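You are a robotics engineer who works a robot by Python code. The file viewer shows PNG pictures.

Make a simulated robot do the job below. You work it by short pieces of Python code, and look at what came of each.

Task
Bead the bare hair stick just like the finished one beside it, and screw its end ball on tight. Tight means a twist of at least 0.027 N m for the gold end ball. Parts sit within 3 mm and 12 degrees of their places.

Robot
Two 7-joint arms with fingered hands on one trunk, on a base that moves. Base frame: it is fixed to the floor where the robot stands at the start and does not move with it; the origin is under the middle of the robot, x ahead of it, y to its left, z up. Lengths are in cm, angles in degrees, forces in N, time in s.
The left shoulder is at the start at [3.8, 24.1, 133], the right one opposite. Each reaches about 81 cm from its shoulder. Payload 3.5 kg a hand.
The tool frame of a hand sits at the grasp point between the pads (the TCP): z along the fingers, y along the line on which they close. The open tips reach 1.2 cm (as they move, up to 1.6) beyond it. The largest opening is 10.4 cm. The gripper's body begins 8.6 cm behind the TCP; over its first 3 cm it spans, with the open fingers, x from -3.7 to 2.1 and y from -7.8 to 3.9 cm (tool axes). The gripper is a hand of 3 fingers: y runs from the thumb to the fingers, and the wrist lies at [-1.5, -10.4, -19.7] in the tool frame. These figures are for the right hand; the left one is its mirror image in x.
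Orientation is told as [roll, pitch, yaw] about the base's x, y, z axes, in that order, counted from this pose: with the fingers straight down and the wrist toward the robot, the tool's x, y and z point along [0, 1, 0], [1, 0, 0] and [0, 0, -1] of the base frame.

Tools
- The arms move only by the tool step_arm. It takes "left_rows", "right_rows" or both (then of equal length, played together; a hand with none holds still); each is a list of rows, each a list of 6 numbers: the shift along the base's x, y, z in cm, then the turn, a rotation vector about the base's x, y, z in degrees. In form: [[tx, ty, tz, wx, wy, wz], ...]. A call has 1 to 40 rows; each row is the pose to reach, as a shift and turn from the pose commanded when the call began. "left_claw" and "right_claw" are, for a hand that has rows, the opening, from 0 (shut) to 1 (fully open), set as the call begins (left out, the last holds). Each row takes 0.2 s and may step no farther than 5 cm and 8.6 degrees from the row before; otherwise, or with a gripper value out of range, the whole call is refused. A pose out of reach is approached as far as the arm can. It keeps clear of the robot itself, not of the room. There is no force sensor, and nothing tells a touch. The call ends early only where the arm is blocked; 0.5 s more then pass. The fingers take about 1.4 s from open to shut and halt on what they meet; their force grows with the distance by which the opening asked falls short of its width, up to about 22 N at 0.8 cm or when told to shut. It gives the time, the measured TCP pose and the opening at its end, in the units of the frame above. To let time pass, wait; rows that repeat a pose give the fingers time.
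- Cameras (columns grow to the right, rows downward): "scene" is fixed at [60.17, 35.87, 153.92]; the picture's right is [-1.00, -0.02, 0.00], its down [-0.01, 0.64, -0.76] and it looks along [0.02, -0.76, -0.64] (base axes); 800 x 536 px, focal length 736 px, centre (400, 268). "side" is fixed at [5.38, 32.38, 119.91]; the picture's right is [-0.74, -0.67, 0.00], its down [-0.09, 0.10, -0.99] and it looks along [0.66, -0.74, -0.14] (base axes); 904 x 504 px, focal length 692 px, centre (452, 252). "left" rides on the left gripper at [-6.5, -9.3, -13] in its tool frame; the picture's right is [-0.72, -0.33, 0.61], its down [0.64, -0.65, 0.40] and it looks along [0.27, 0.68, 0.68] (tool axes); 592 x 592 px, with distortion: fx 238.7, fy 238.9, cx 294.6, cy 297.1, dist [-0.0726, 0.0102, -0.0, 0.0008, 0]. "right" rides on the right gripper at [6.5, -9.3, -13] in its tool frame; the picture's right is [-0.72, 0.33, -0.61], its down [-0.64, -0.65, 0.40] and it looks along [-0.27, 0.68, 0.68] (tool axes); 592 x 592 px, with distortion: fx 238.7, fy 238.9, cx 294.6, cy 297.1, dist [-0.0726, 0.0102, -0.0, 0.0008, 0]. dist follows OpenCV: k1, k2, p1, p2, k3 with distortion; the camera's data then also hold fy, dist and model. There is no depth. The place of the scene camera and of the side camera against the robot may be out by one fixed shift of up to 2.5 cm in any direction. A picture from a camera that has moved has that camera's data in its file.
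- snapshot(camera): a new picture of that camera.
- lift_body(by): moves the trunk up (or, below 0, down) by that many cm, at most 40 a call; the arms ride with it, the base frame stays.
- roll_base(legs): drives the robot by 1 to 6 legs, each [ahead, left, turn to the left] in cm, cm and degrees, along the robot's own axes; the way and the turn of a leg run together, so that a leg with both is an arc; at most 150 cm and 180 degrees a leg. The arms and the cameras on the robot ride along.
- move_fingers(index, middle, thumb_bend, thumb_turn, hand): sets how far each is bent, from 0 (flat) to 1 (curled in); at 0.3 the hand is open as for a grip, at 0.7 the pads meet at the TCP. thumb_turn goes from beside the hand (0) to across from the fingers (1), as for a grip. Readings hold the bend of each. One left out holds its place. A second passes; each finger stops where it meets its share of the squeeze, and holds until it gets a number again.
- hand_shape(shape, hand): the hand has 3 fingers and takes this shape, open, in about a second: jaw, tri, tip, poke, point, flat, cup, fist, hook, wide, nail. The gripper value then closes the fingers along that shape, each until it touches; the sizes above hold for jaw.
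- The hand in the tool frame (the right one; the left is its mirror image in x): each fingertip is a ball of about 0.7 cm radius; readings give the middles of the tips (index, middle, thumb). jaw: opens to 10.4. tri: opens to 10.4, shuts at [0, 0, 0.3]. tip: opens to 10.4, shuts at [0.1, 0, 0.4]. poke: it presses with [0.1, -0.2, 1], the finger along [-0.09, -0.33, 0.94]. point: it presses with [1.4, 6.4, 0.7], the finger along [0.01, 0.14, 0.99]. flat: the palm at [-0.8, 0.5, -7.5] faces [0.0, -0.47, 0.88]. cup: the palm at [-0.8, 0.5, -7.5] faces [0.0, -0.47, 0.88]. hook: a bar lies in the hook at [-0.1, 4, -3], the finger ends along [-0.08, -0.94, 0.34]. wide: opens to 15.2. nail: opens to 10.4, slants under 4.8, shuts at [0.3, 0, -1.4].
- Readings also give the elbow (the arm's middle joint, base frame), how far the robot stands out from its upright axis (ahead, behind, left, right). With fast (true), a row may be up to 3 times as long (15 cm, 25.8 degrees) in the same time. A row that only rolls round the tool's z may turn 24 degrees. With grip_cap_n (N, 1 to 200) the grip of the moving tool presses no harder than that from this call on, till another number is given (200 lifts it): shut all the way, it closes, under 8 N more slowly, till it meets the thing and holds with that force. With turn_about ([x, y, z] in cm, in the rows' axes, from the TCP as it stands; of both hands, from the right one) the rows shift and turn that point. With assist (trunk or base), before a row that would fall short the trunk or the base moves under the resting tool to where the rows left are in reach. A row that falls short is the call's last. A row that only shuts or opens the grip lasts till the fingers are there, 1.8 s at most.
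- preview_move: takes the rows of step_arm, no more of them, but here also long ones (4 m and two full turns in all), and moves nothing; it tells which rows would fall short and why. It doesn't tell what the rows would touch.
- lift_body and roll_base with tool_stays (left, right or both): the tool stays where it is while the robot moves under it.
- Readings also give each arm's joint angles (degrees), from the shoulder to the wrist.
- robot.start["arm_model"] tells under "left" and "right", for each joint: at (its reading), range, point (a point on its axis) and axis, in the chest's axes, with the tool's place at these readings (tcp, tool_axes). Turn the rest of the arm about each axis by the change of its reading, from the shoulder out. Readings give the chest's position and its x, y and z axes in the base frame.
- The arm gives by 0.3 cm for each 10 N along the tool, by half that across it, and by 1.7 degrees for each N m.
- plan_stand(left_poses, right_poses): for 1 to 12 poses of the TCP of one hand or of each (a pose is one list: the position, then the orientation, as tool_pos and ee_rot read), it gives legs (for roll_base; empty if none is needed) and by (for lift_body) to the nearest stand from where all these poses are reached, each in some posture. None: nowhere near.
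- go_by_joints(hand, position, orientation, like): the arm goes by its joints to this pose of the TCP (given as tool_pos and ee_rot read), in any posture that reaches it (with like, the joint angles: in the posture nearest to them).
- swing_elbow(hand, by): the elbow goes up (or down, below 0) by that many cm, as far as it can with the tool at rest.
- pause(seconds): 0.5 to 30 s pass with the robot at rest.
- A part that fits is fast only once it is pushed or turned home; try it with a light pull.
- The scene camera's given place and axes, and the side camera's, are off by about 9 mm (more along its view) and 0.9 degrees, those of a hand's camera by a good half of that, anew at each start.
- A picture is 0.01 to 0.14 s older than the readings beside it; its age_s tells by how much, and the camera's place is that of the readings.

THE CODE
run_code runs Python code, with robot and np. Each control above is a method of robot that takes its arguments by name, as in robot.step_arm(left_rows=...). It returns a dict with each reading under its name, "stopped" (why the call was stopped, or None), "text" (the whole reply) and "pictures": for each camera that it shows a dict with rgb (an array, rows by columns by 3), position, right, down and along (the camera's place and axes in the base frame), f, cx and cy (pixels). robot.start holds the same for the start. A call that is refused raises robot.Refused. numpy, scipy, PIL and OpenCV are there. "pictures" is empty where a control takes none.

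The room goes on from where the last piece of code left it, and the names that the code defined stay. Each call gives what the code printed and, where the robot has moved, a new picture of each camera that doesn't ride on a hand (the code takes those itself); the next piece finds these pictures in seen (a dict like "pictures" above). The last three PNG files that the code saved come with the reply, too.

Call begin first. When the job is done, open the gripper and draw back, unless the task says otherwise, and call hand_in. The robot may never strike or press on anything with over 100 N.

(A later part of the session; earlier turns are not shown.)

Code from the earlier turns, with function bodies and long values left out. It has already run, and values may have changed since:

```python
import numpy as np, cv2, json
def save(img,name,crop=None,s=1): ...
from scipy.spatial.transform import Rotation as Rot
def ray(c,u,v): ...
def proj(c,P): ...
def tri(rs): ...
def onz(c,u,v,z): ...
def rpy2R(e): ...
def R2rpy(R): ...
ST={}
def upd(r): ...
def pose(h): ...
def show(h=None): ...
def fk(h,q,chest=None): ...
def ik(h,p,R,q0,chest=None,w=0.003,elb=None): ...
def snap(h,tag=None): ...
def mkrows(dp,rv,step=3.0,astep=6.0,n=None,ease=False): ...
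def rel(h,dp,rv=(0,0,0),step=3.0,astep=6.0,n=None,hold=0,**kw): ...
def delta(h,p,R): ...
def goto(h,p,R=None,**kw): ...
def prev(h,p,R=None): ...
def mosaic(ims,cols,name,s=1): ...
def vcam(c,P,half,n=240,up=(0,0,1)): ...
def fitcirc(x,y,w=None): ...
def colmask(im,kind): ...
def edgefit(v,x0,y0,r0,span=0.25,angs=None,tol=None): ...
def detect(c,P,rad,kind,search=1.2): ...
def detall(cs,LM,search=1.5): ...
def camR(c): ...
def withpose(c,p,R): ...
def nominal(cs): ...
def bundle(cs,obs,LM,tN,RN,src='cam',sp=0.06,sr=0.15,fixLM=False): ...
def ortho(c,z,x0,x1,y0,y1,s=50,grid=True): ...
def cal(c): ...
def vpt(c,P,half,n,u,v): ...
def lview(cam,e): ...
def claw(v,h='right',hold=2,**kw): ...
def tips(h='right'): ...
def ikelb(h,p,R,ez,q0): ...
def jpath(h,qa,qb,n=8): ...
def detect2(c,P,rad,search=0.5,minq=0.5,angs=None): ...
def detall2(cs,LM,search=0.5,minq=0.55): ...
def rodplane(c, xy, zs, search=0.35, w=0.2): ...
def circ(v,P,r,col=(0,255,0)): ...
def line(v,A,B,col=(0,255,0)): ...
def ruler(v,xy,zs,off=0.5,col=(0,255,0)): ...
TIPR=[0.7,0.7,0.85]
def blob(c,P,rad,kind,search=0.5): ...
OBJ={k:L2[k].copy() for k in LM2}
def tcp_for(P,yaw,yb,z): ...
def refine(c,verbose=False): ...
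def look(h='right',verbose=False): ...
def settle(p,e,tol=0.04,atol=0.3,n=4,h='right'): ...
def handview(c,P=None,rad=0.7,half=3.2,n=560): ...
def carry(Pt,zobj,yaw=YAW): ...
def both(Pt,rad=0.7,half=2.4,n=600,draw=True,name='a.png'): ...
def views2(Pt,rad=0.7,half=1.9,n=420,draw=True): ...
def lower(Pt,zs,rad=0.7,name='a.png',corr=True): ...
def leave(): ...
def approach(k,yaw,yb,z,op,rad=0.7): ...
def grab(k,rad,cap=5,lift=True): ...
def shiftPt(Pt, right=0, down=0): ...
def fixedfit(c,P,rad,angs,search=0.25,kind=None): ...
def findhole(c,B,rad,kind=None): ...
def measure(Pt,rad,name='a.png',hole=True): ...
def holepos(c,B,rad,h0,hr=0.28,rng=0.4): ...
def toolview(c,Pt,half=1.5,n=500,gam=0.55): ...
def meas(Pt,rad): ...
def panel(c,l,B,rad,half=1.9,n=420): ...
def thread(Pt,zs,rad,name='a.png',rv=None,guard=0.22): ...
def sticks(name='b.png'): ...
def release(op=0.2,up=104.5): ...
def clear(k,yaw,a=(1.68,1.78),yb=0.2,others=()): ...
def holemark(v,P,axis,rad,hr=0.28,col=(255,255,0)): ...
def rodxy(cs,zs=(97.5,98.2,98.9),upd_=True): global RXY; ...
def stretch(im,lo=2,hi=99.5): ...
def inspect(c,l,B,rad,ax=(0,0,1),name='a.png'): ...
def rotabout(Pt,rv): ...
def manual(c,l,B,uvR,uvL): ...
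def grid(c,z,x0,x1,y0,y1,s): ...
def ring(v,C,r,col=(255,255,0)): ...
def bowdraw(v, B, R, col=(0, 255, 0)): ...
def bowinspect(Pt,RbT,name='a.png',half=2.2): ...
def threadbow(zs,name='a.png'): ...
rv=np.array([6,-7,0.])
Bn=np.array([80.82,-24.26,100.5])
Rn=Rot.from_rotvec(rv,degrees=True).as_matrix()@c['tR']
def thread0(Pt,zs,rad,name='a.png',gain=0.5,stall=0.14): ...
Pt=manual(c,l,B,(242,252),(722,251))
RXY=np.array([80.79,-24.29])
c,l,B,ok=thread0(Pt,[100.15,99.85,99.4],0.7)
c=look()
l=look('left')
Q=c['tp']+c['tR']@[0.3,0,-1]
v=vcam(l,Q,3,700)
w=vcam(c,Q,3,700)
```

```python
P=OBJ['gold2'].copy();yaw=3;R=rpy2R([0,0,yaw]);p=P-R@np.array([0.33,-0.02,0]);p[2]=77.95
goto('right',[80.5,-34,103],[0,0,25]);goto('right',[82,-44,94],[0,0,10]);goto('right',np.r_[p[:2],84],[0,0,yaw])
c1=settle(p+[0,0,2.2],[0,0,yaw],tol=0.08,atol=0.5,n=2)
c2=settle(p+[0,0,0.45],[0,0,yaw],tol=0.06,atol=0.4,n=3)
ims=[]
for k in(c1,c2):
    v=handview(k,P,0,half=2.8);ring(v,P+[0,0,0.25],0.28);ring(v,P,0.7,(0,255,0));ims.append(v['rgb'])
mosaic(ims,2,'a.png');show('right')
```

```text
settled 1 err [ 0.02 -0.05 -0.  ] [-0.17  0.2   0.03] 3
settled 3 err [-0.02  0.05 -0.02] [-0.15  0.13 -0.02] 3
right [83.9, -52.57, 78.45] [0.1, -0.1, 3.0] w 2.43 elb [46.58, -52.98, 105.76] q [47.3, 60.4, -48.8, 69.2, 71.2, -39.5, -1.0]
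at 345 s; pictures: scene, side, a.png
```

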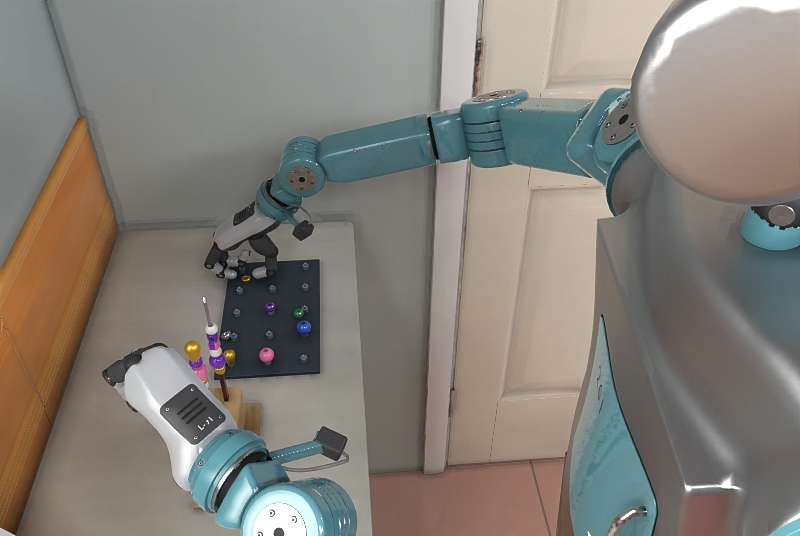

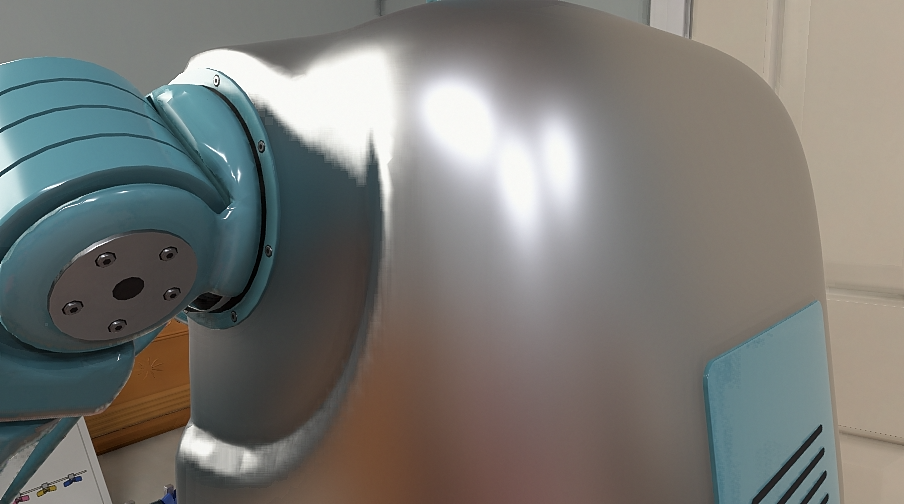

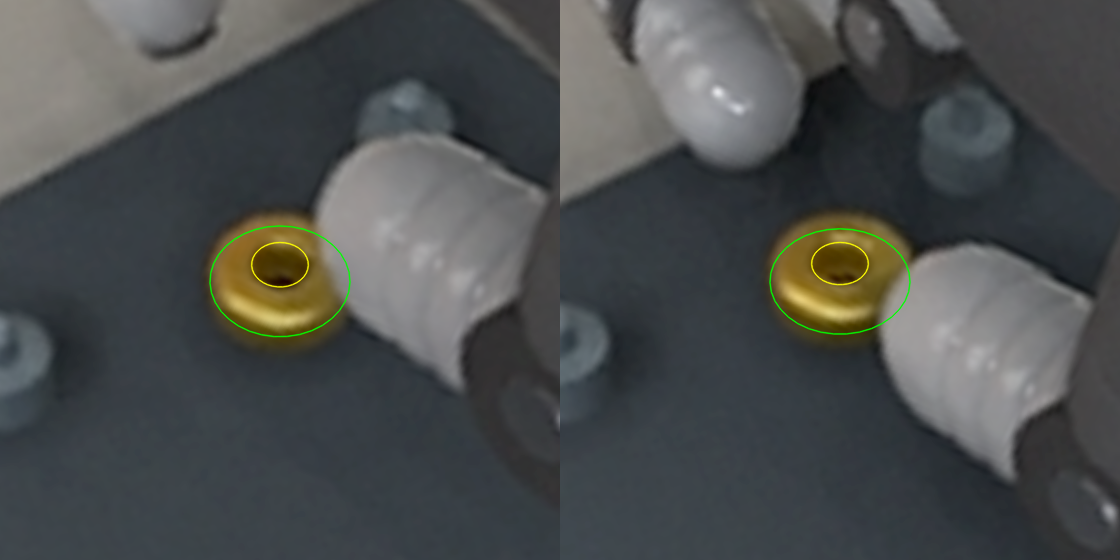

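```python
d=p+[0,0,-0.03]-c2['tp'];d[:2]*=0.5
rel('right',d,step=0.25,hold=1);c1=look();print(c1['tp'],p,ST['right_fingertips'])
claw(0.0,hold=8,grip_cap_n=5);c2=look();print(c2['tp'],ST['right_gripper_width'],ST['right_fingertips'])
Pt=c2['tR'].T@(P-c2['tp']);print(Pt)
rel('right',[0,0,0.7],step=0.35,hold=1);c3=look();print(c3['tp'],ST['right_gripper_width'],ST['right_fingertips'])
ims=[]
for k in(c1,c2,c3):
    Q=P if k is c1 else k['tp']+k['tR']@Pt
    v=handview(k,Q,0,half=2.2);ring(v,Q+[0,0,0.25],0.28);ring(v,Q,0.7,(0,255,0));ims.append(v['rgb'])
mosaic(ims,3,'a.png')
```

```text
[ 83.94 -52.57  77.96] [ 83.89 -52.59  77.95] [[0.17, 1.87, -1.39], [-0.97, -0.37, -4.7], [0.22, -2.07, -1.54]]
[ 83.93 -52.56  78.08] 0.9 [[0.37, 1.08, -1.37], [-0.92, -0.38, -5.74], [0.3, -1.45, -1.5]]
[ 0.3  -0.06 -0.79]
[ 83.9  -52.54  78.6 ] 0.9 [[0.35, 1.06, -1.35], [-0.93, -0.29, -5.5], [0.3, -1.45, -1.5]]
at 349 s; pictures: scene, side, a.png
```

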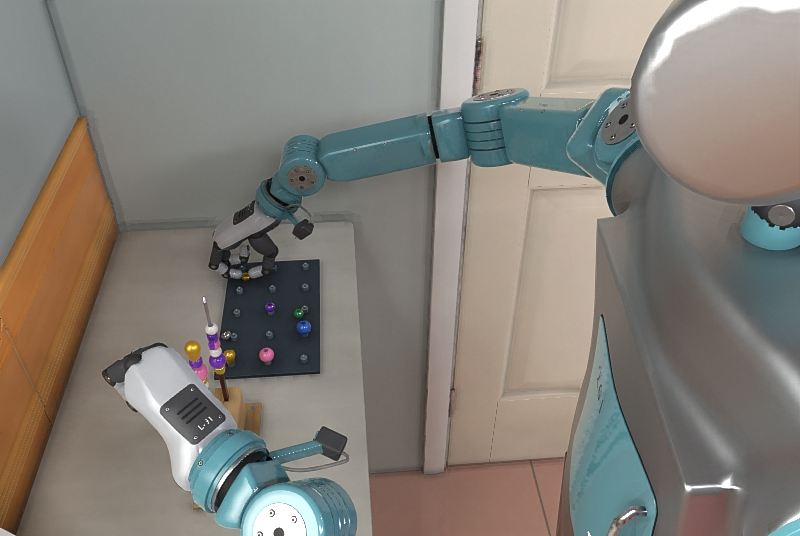

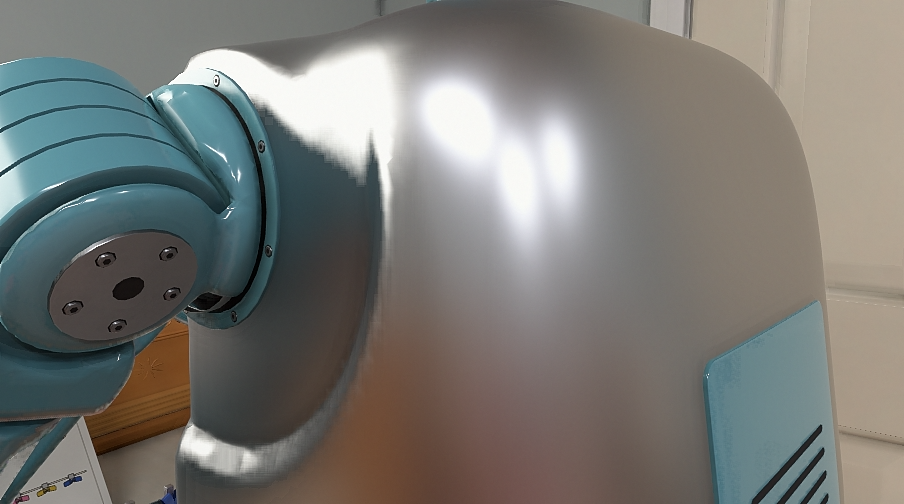

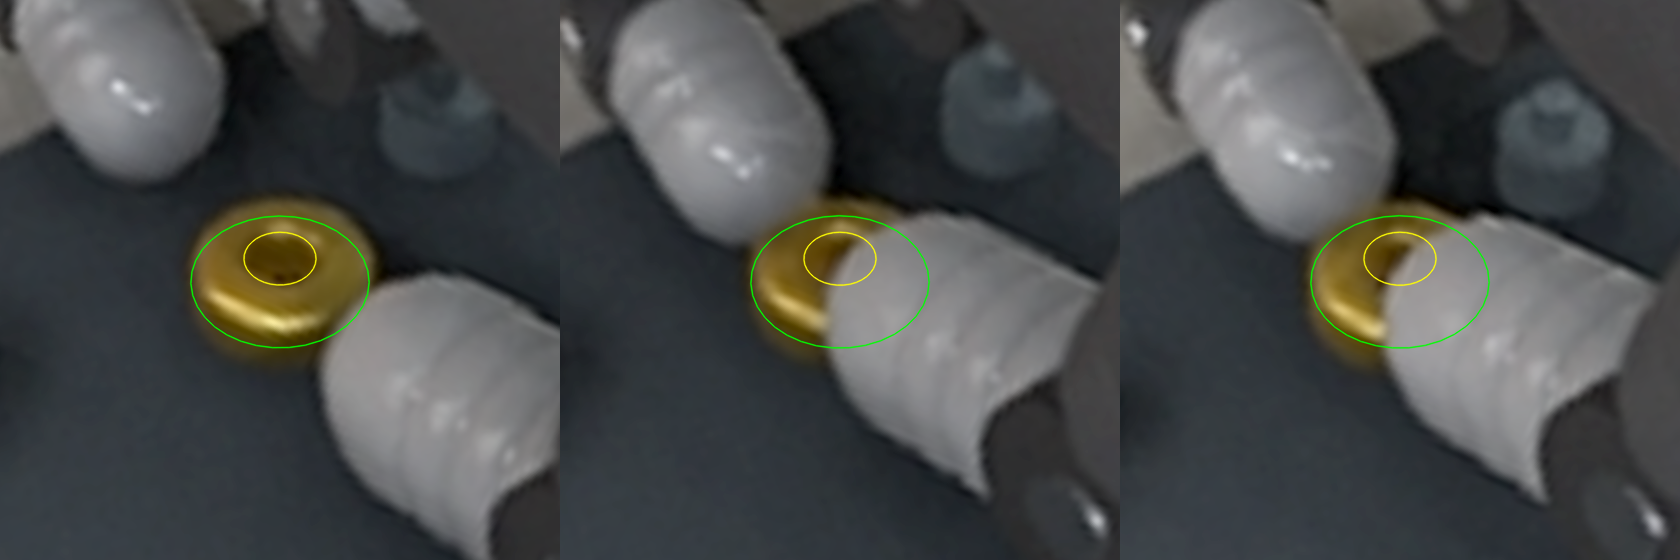

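```python
rel('right',[0,0,2.4],step=0.8,hold=3);c4=look();print(ST['right_gripper_width'],ST['right_fingertips'])
a=toolview(c3,Pt,1.8,500,0.8)['rgb'];b=toolview(c4,Pt,1.8,500,0.8)['rgb']
m3,m4=colmask(a,'gold'),colmask(b,'gold');print(m3.sum(),m4.sum(),np.argwhere(m3).mean(0),np.argwhere(m4).mean(0))
mosaic([a,b],2,'b.png')
if abs(ST['right_gripper_width']-0.9)<0.25:
    Pt=Pt+[0,0,0.03]
    c=carry(Pt,102.0)
    c=look();l=look('left');rodxy([c,l]);B=c['tp']+c['tR']@Pt;print(B,ST['right_gripper_width'])
    def spacerdraw(v,Q):
        ring(v,Q+[0,0,0.3],0.28);ring(v,Q+[0,0,0.15],0.7,(0,255,0));ring(v,Q-[0,0,0.15],0.7,(0,255,0))
    raw=[];ims=[]
    for k in(c,l):
        v=vcam(k,B,1.4,480);v['rgb']=stretch(v['rgb'].astype(float));raw.append(v['rgb'].copy());spacerdraw(v,B);ims.append(v['rgb'])
    mosaic(raw+ims,2,'a.png')
```

```text
0.91 [[0.35, 1.06, -1.35], [-0.88, -0.3, -5.34], [0.3, -1.45, -1.5]]
9786 9531 [242.82 209.32] [243.35 208.03]
settled 2 err [-0.04  0.04 -0.01] [-0.14 -0.37 -0.11] 8
  rod off [0.08 0.09 0.08]
  rod off [0.07 0.07 0.07]
rod [ 80.76 -24.37]
[ 80.84 -24.33 102.01] 0.92
at 357 s; pictures: scene, side, b.png, a.png
```

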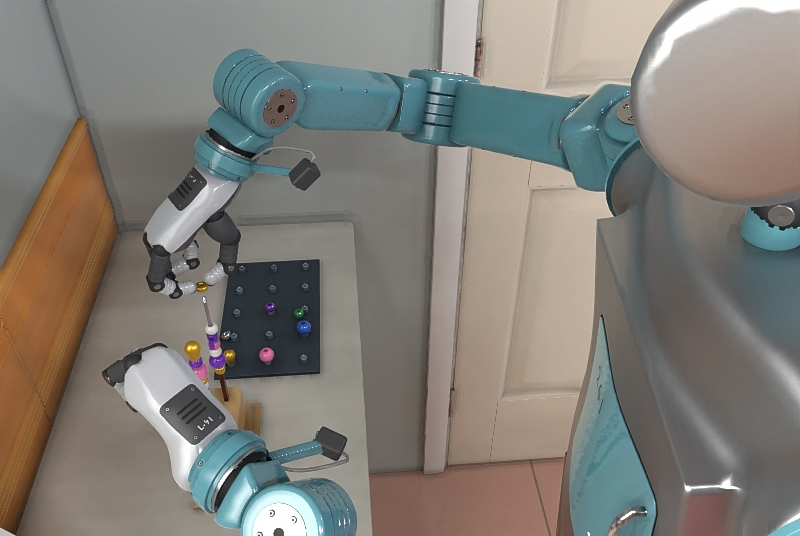

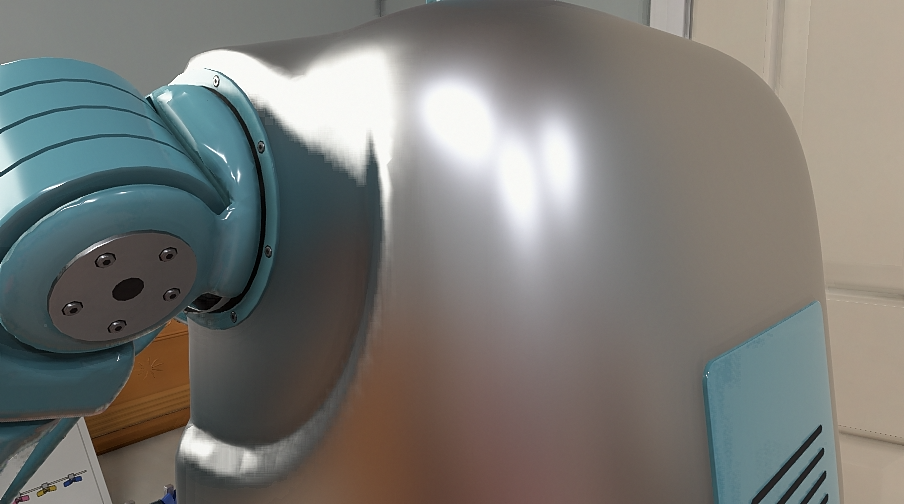

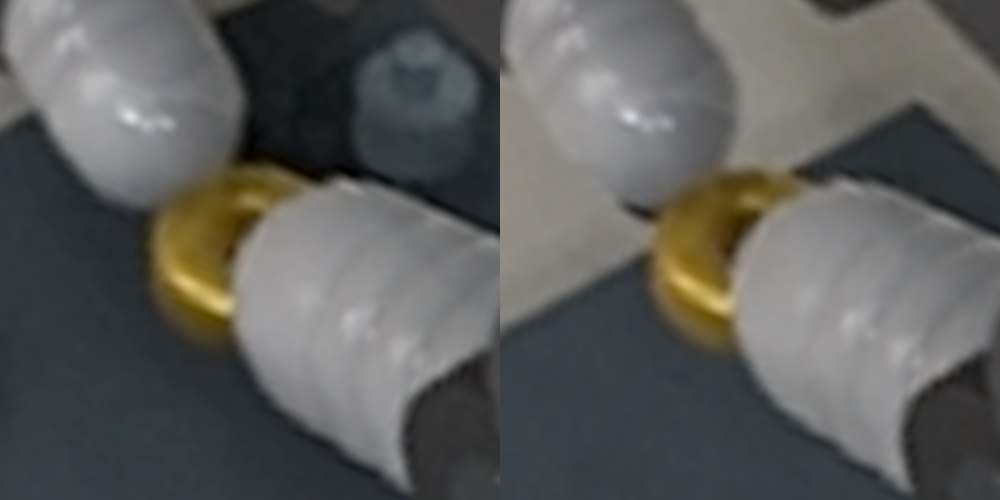

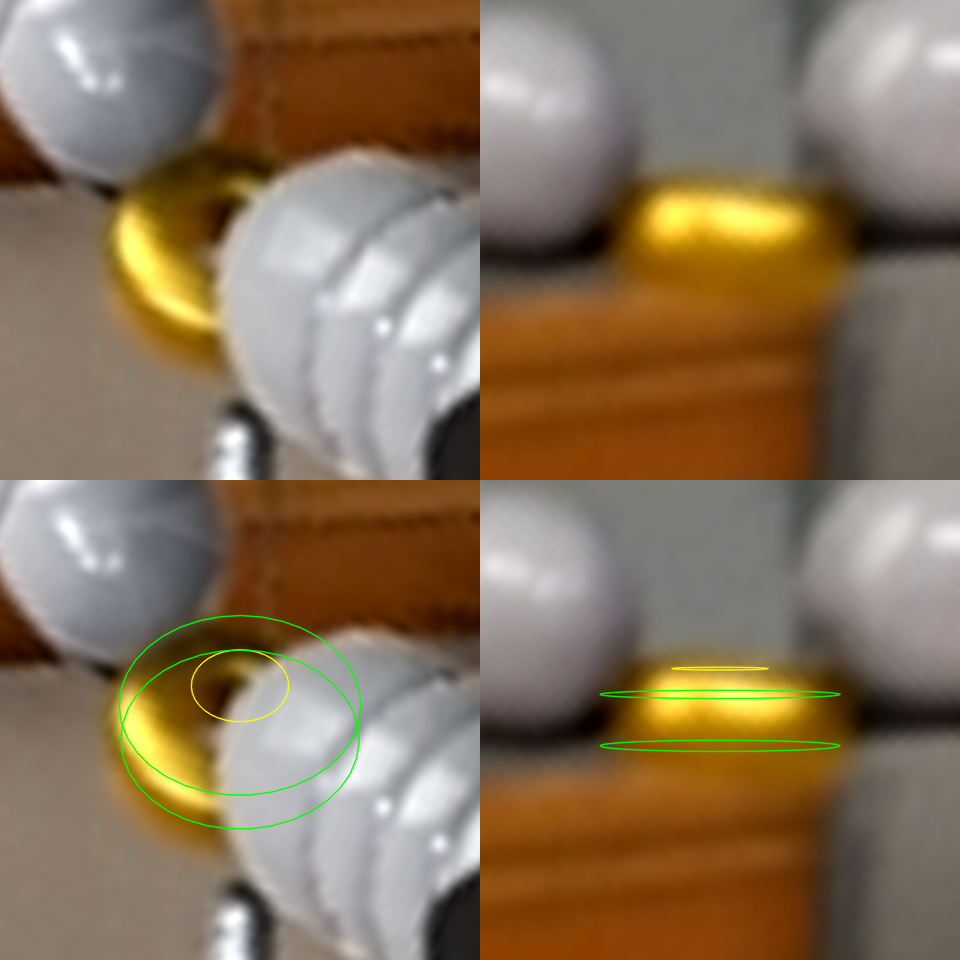

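```python
Pt=manual(c,l,B,(232,257),(735,243))
c,l,B,ok=thread0(Pt,[101.2,100.95,100.6,100.25],0.7)
```

```text
[ 80.7  -24.29 102.  ] [0.01, 0.01] [ 0.41 -0.15 -0.75]
101.2 bead [ 80.74 -24.25 101.23] w 0.92 [[0.3, 1.09, -1.41], [-0.88, -0.3, -5.34], [0.3, -1.45, -1.5]]
100.95 bead [ 80.71 -24.36 100.94] w 0.92 [[0.3, 1.09, -1.41], [-0.88, -0.3, -5.34], [0.3, -1.45, -1.5]]
100.6 bead [ 80.75 -24.29 100.65] w 0.92 [[0.3, 1.09, -1.41], [-0.88, -0.3, -5.34], [0.3, -1.45, -1.5]]
100.25 bead [ 80.72 -24.4  100.27] w 0.92 [[0.3, 1.09, -1.41], [-0.88, -0.3, -5.34], [0.3, -1.45, -1.5]]
at 361 s; pictures: scene, side, a.png
```

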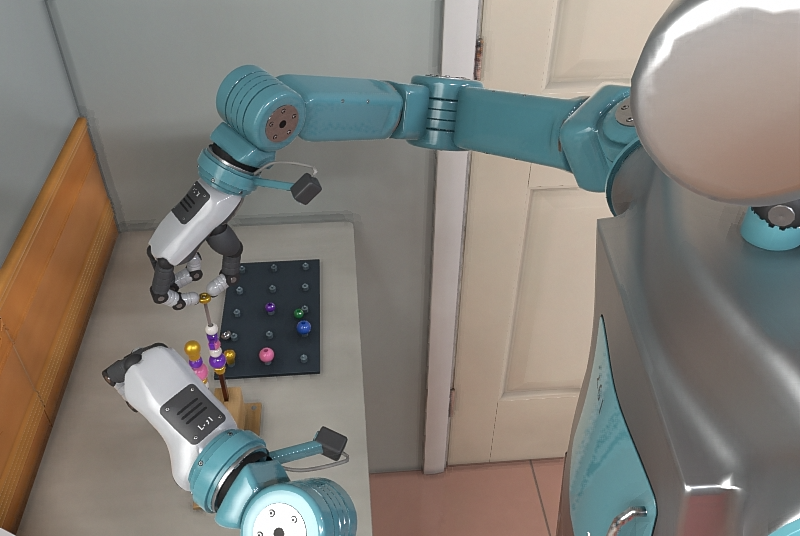

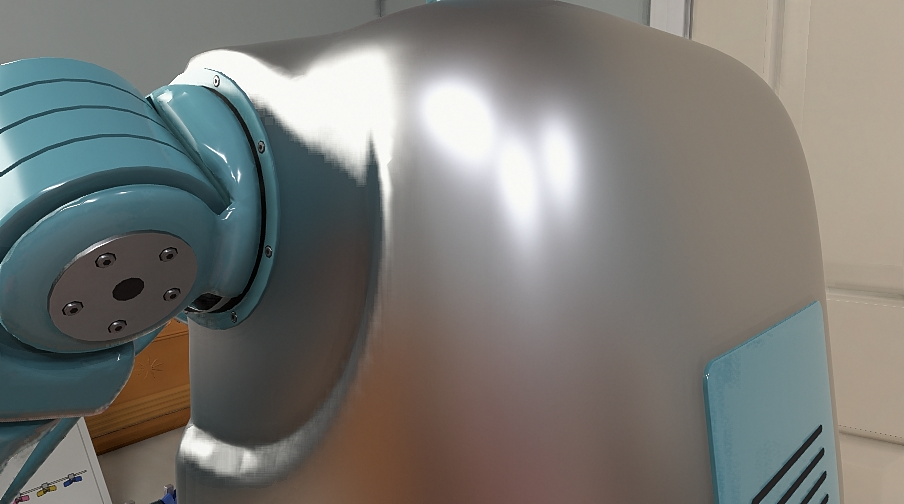

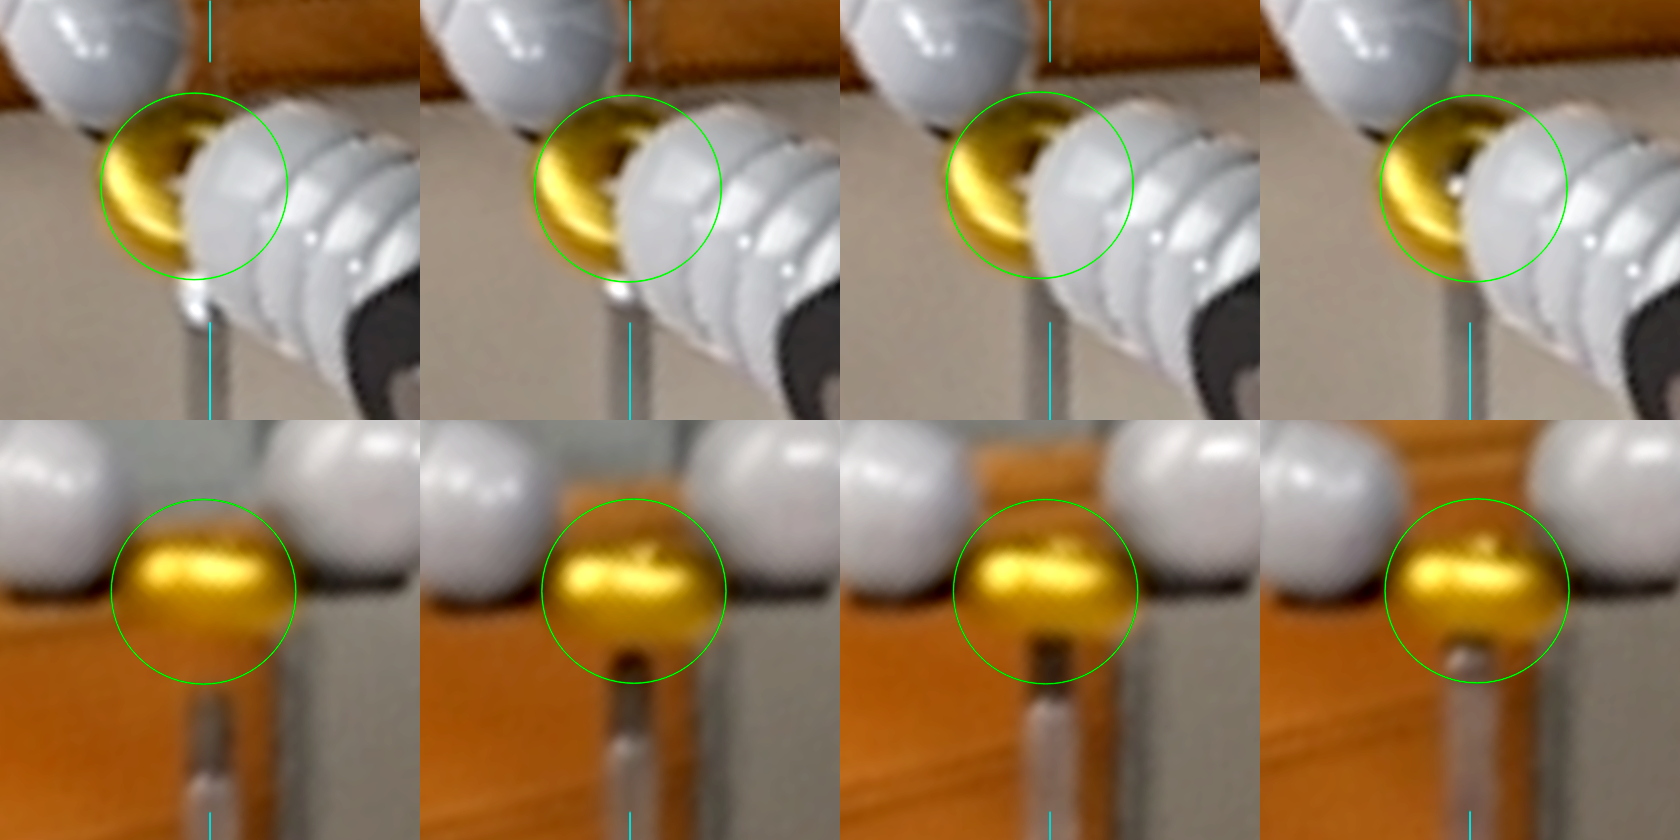

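```python
c,l,B,ok=thread0(Pt,[99.8,99.3],0.7,name='c.png')
if ok:
    release(0.2)
    upd(robot.hand_shape(shape='tri',hand='right'))
    c=approach('Pink',15,0.14,80.36,0.27,1.0)
```

```text
99.8 bead [ 80.84 -24.32  99.68] w 0.92 [[0.3, 1.09, -1.41], [-0.88, -0.3, -5.34], [0.3, -1.45, -1.5]]
99.3 bead [ 80.74 -24.33  99.38] w 0.92 [[0.3, 1.09, -1.41], [-0.88, -0.3, -5.34], [0.3, -1.45, -1.5]]
settled 2 err [-0.01 -0.03 -0.03] [-0.08 -0.01  0.19] 4
settled 2 err [-0.03 -0.02 -0.  ] [ 0.04  0.13 -0.32] 3
at [ 77.62 -34.94  80.44] want [ 77.71 -34.99  80.36] [ 0.05 -0.03 15.29] elbow [44.53, -53.99, 105.44]
at 378 s; pictures: scene, side, c.png, b.png, a.png
```

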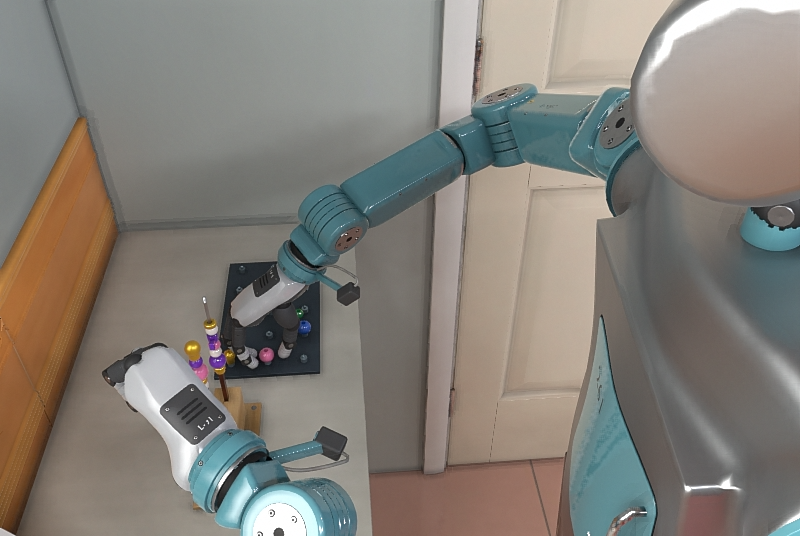

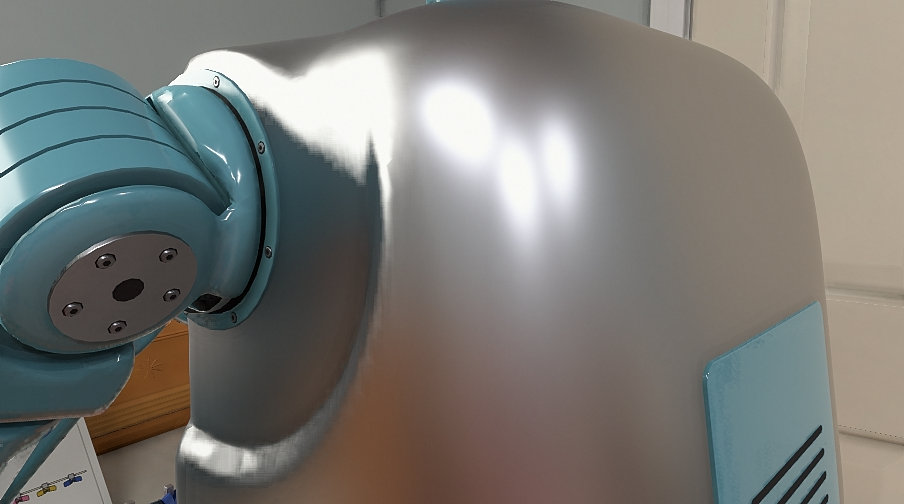

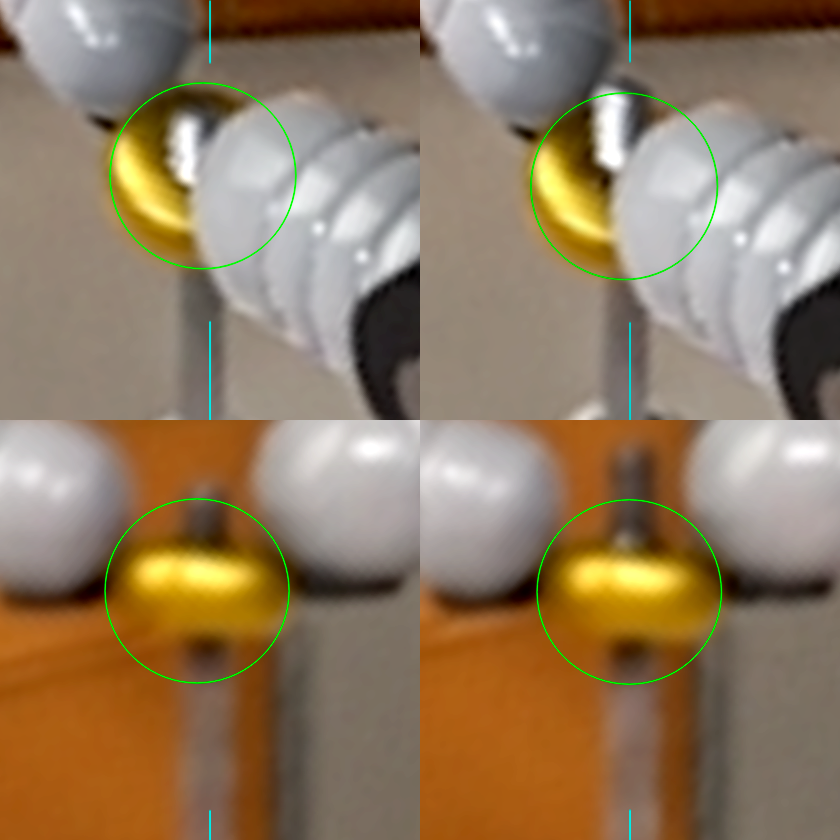

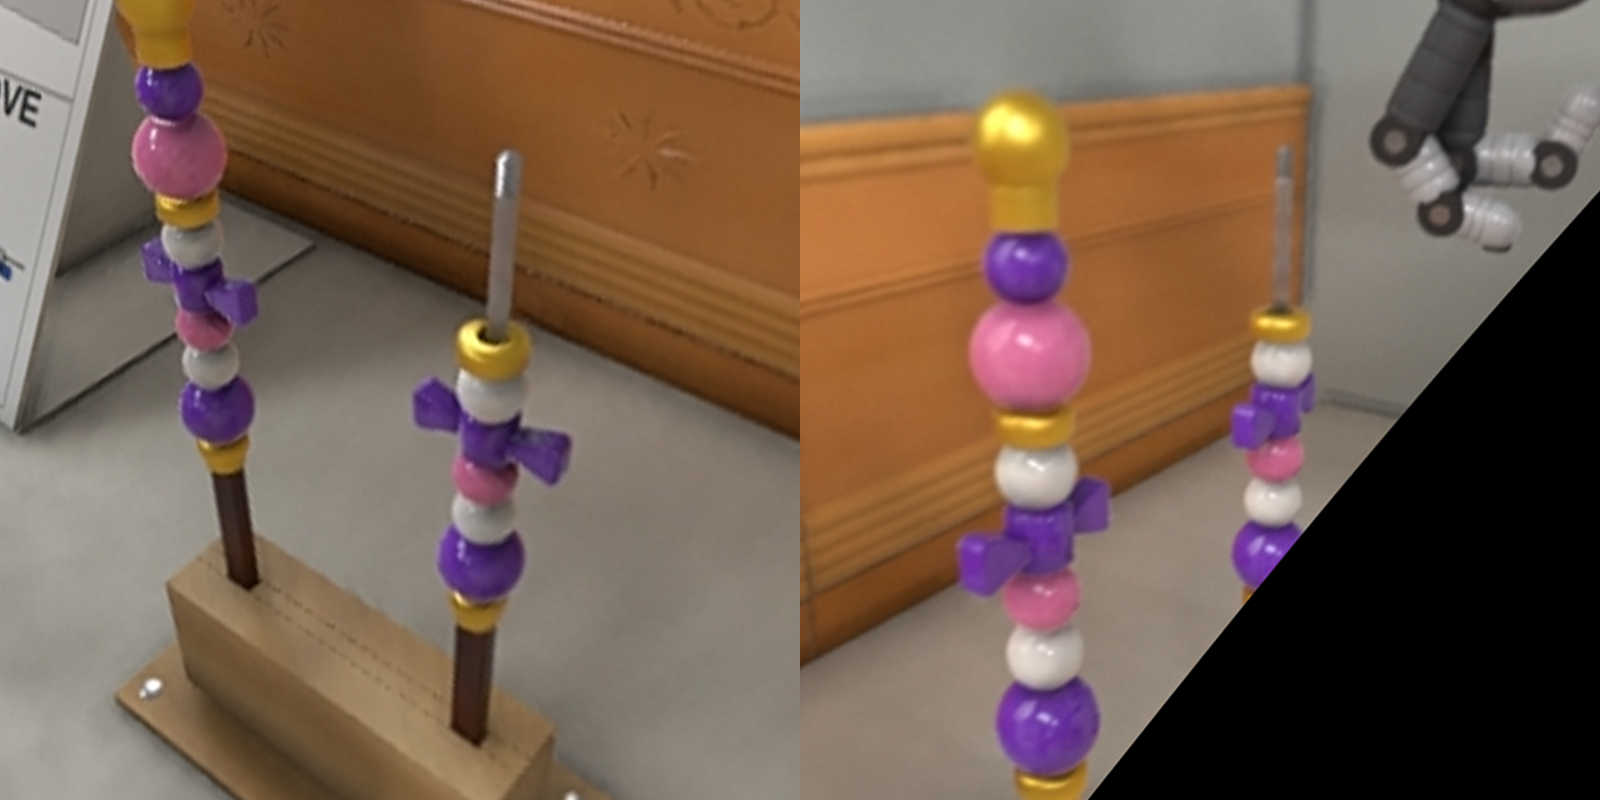

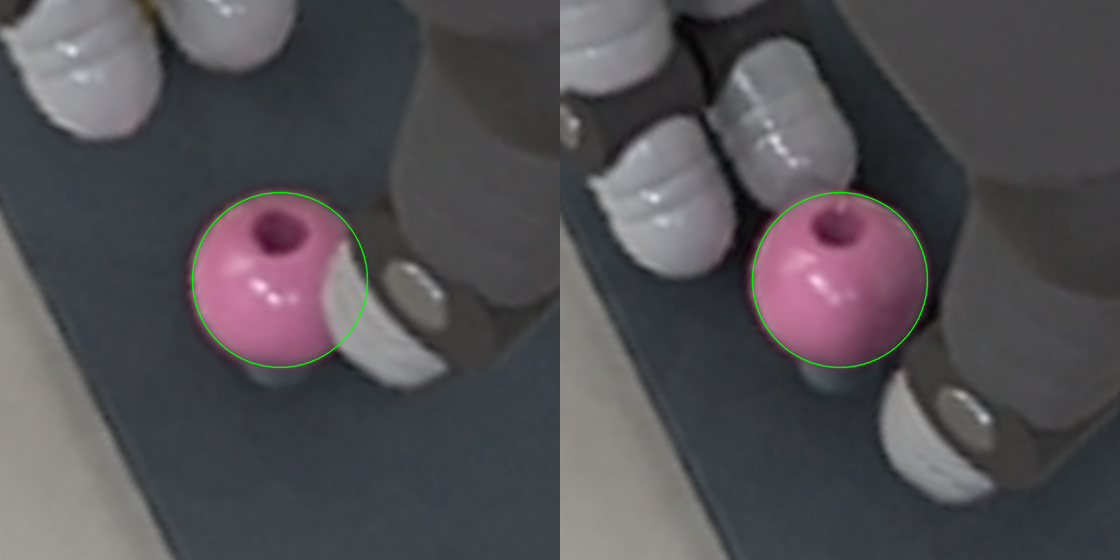

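```python
rel('right',[0.06,-0.02,-0.06],hold=1)
Pt=grab('Pink',1.0,cap=4)
import shutil;shutil.copy('a.png','b.png')
if 0.7<ST['right_gripper_width']<1.6:
    c=carry(Pt,102.3)
    AR=np.r_[np.arange(85,165,4),np.arange(200,310,4)]
    Pt,B,c,l=meas(Pt-[0,0,0.06],1.0);rodxy([c,l],zs=(97.8,98.3,98.8));print(Pt,B)
    inspect(c,l,B,1.0)
```

```text
1.1 [[0.84, 1.04, 0.47], [-0.95, 1.3, 0.37], [-0.04, -1.51, 0.29]]
1.14 [[0.85, 1.15, 0.41], [-0.95, 1.3, 0.37], [0.14, -1.38, 0.37]]
Pt [-0.02  0.11  0.32]
settled 1 err [0.04 0.06 0.  ] [ 0.11 -0.05  0.15] 6
  rod off [-0.05 -0.05 -0.05]
  rod off [0.01 0.   0.01]
rod [ 80.71 -24.32]
[-0.02  0.1   0.09] [ 80.72 -24.43 102.53]
at 389 s; pictures: scene, side, b.png, a.png
```

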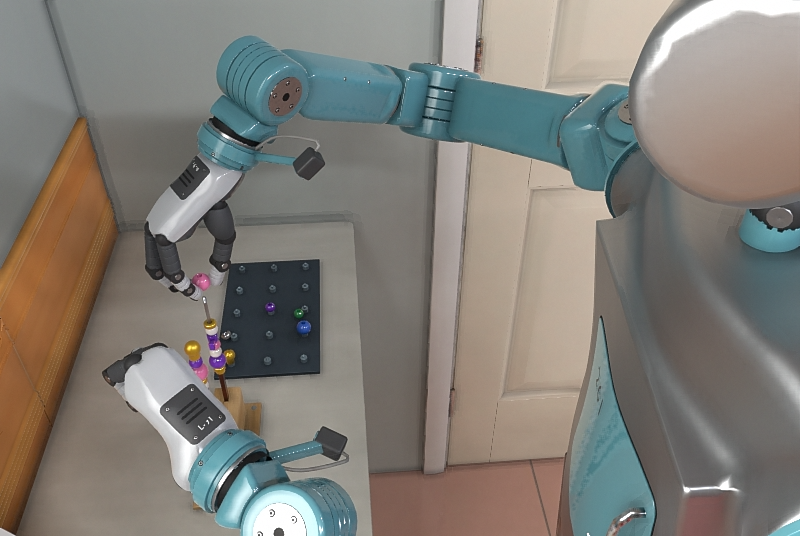

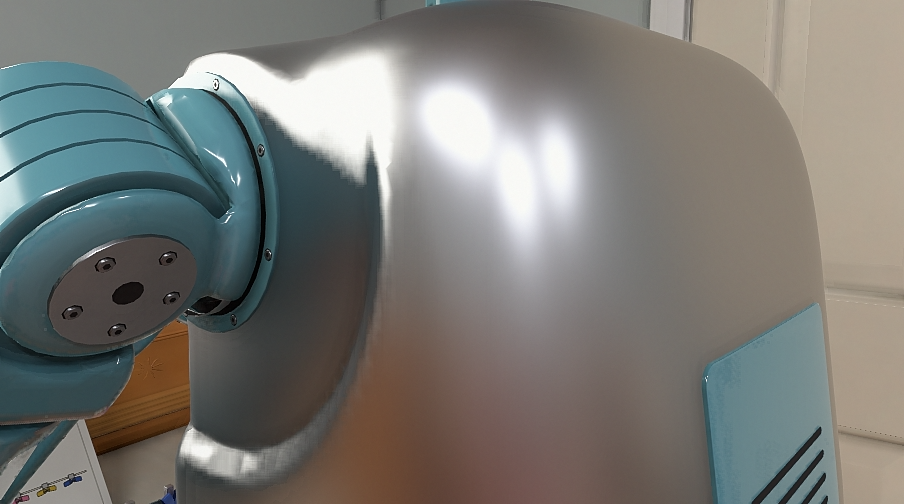

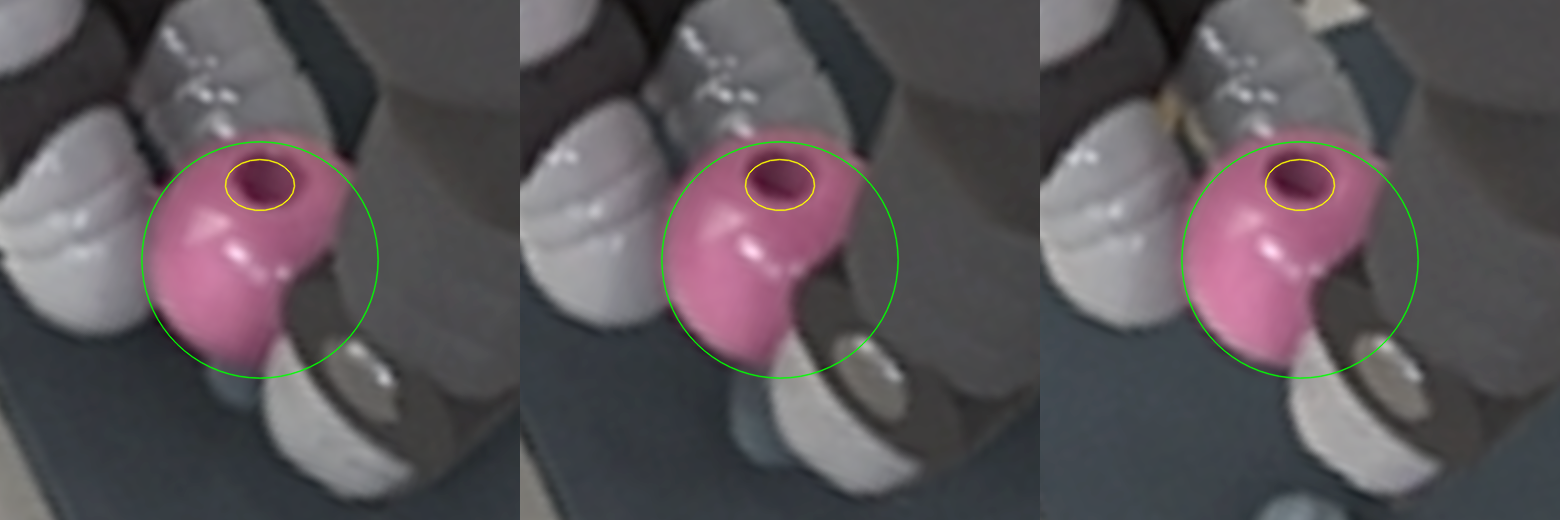

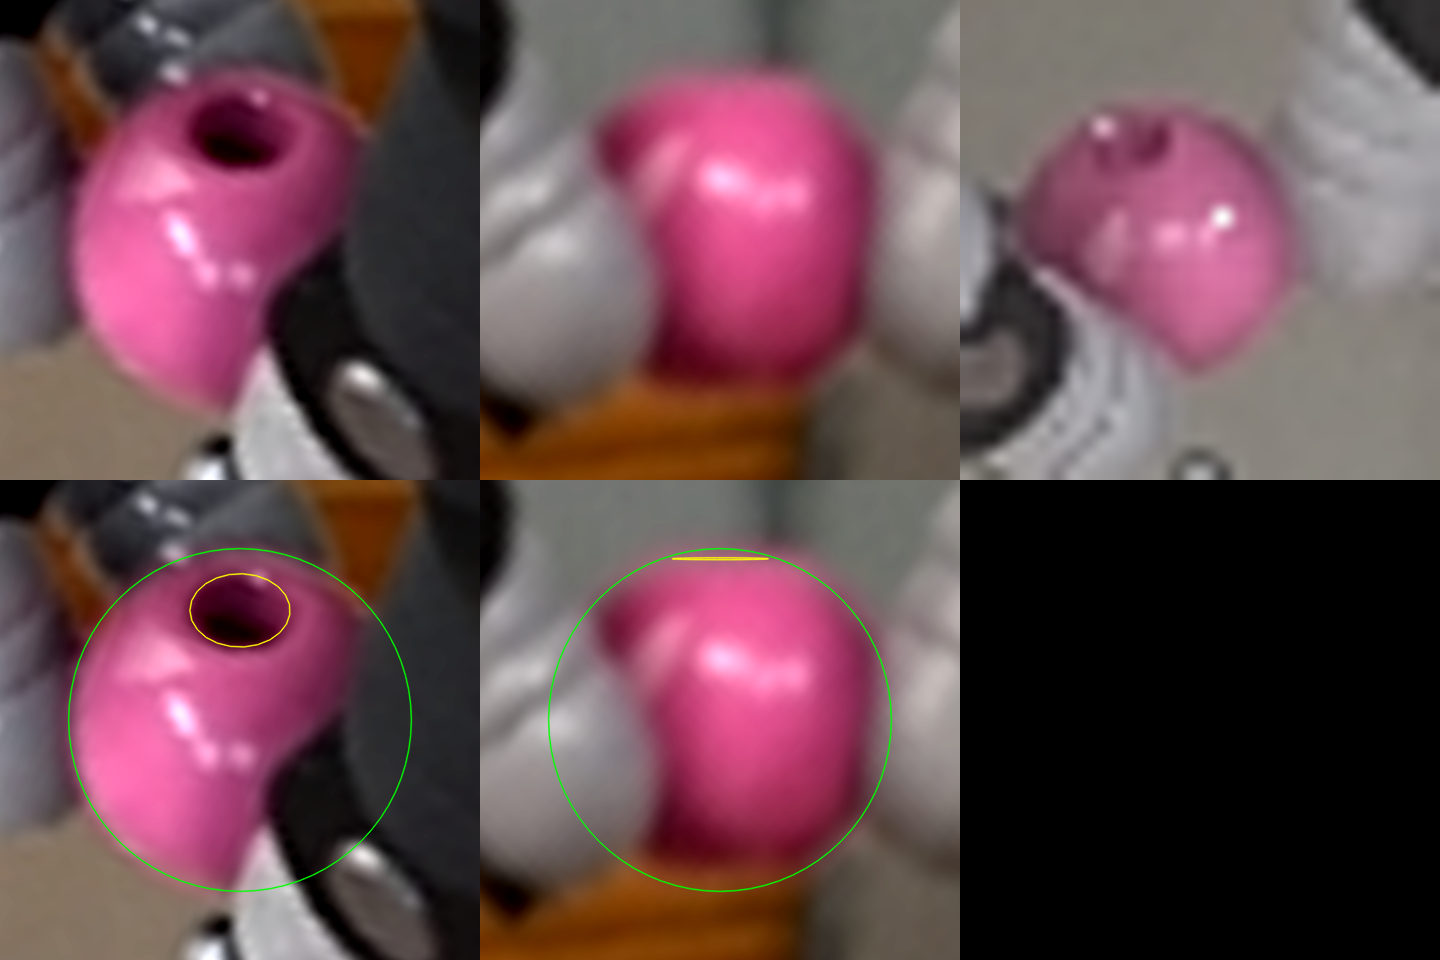

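```python
Pt=manual(c,l,B,(241,241),(723,234))
c,l,B,ok=thread0(Pt,[101.8,101.55,101.2,100.8],1.0)
```

```text
[ 80.69 -24.44 102.56] [0.01, 0.01] [-0.01  0.08  0.07]
101.8 bead [ 80.73 -24.38 101.8 ] w 1.23 [[0.85, 1.15, 0.41], [-0.95, 1.3, 0.37], [0.02, -1.44, 0.36]]
101.55 bead [ 80.73 -24.39 101.64] w 0.97 [[0.9, 1.16, 0.51], [-0.95, 1.3, 0.37], [0.1, -1.39, 0.37]]
101.2 bead [ 80.73 -24.28 101.09] w 0.97 [[0.9, 1.16, 0.51], [-0.95, 1.3, 0.37], [0.1, -1.39, 0.37]]
100.8 bead [ 80.7  -24.31 100.9 ] w 0.97 [[0.9, 1.16, 0.51], [-0.95, 1.3, 0.37], [0.1, -1.39, 0.37]]
at 392 s; pictures: scene, side, a.png
```

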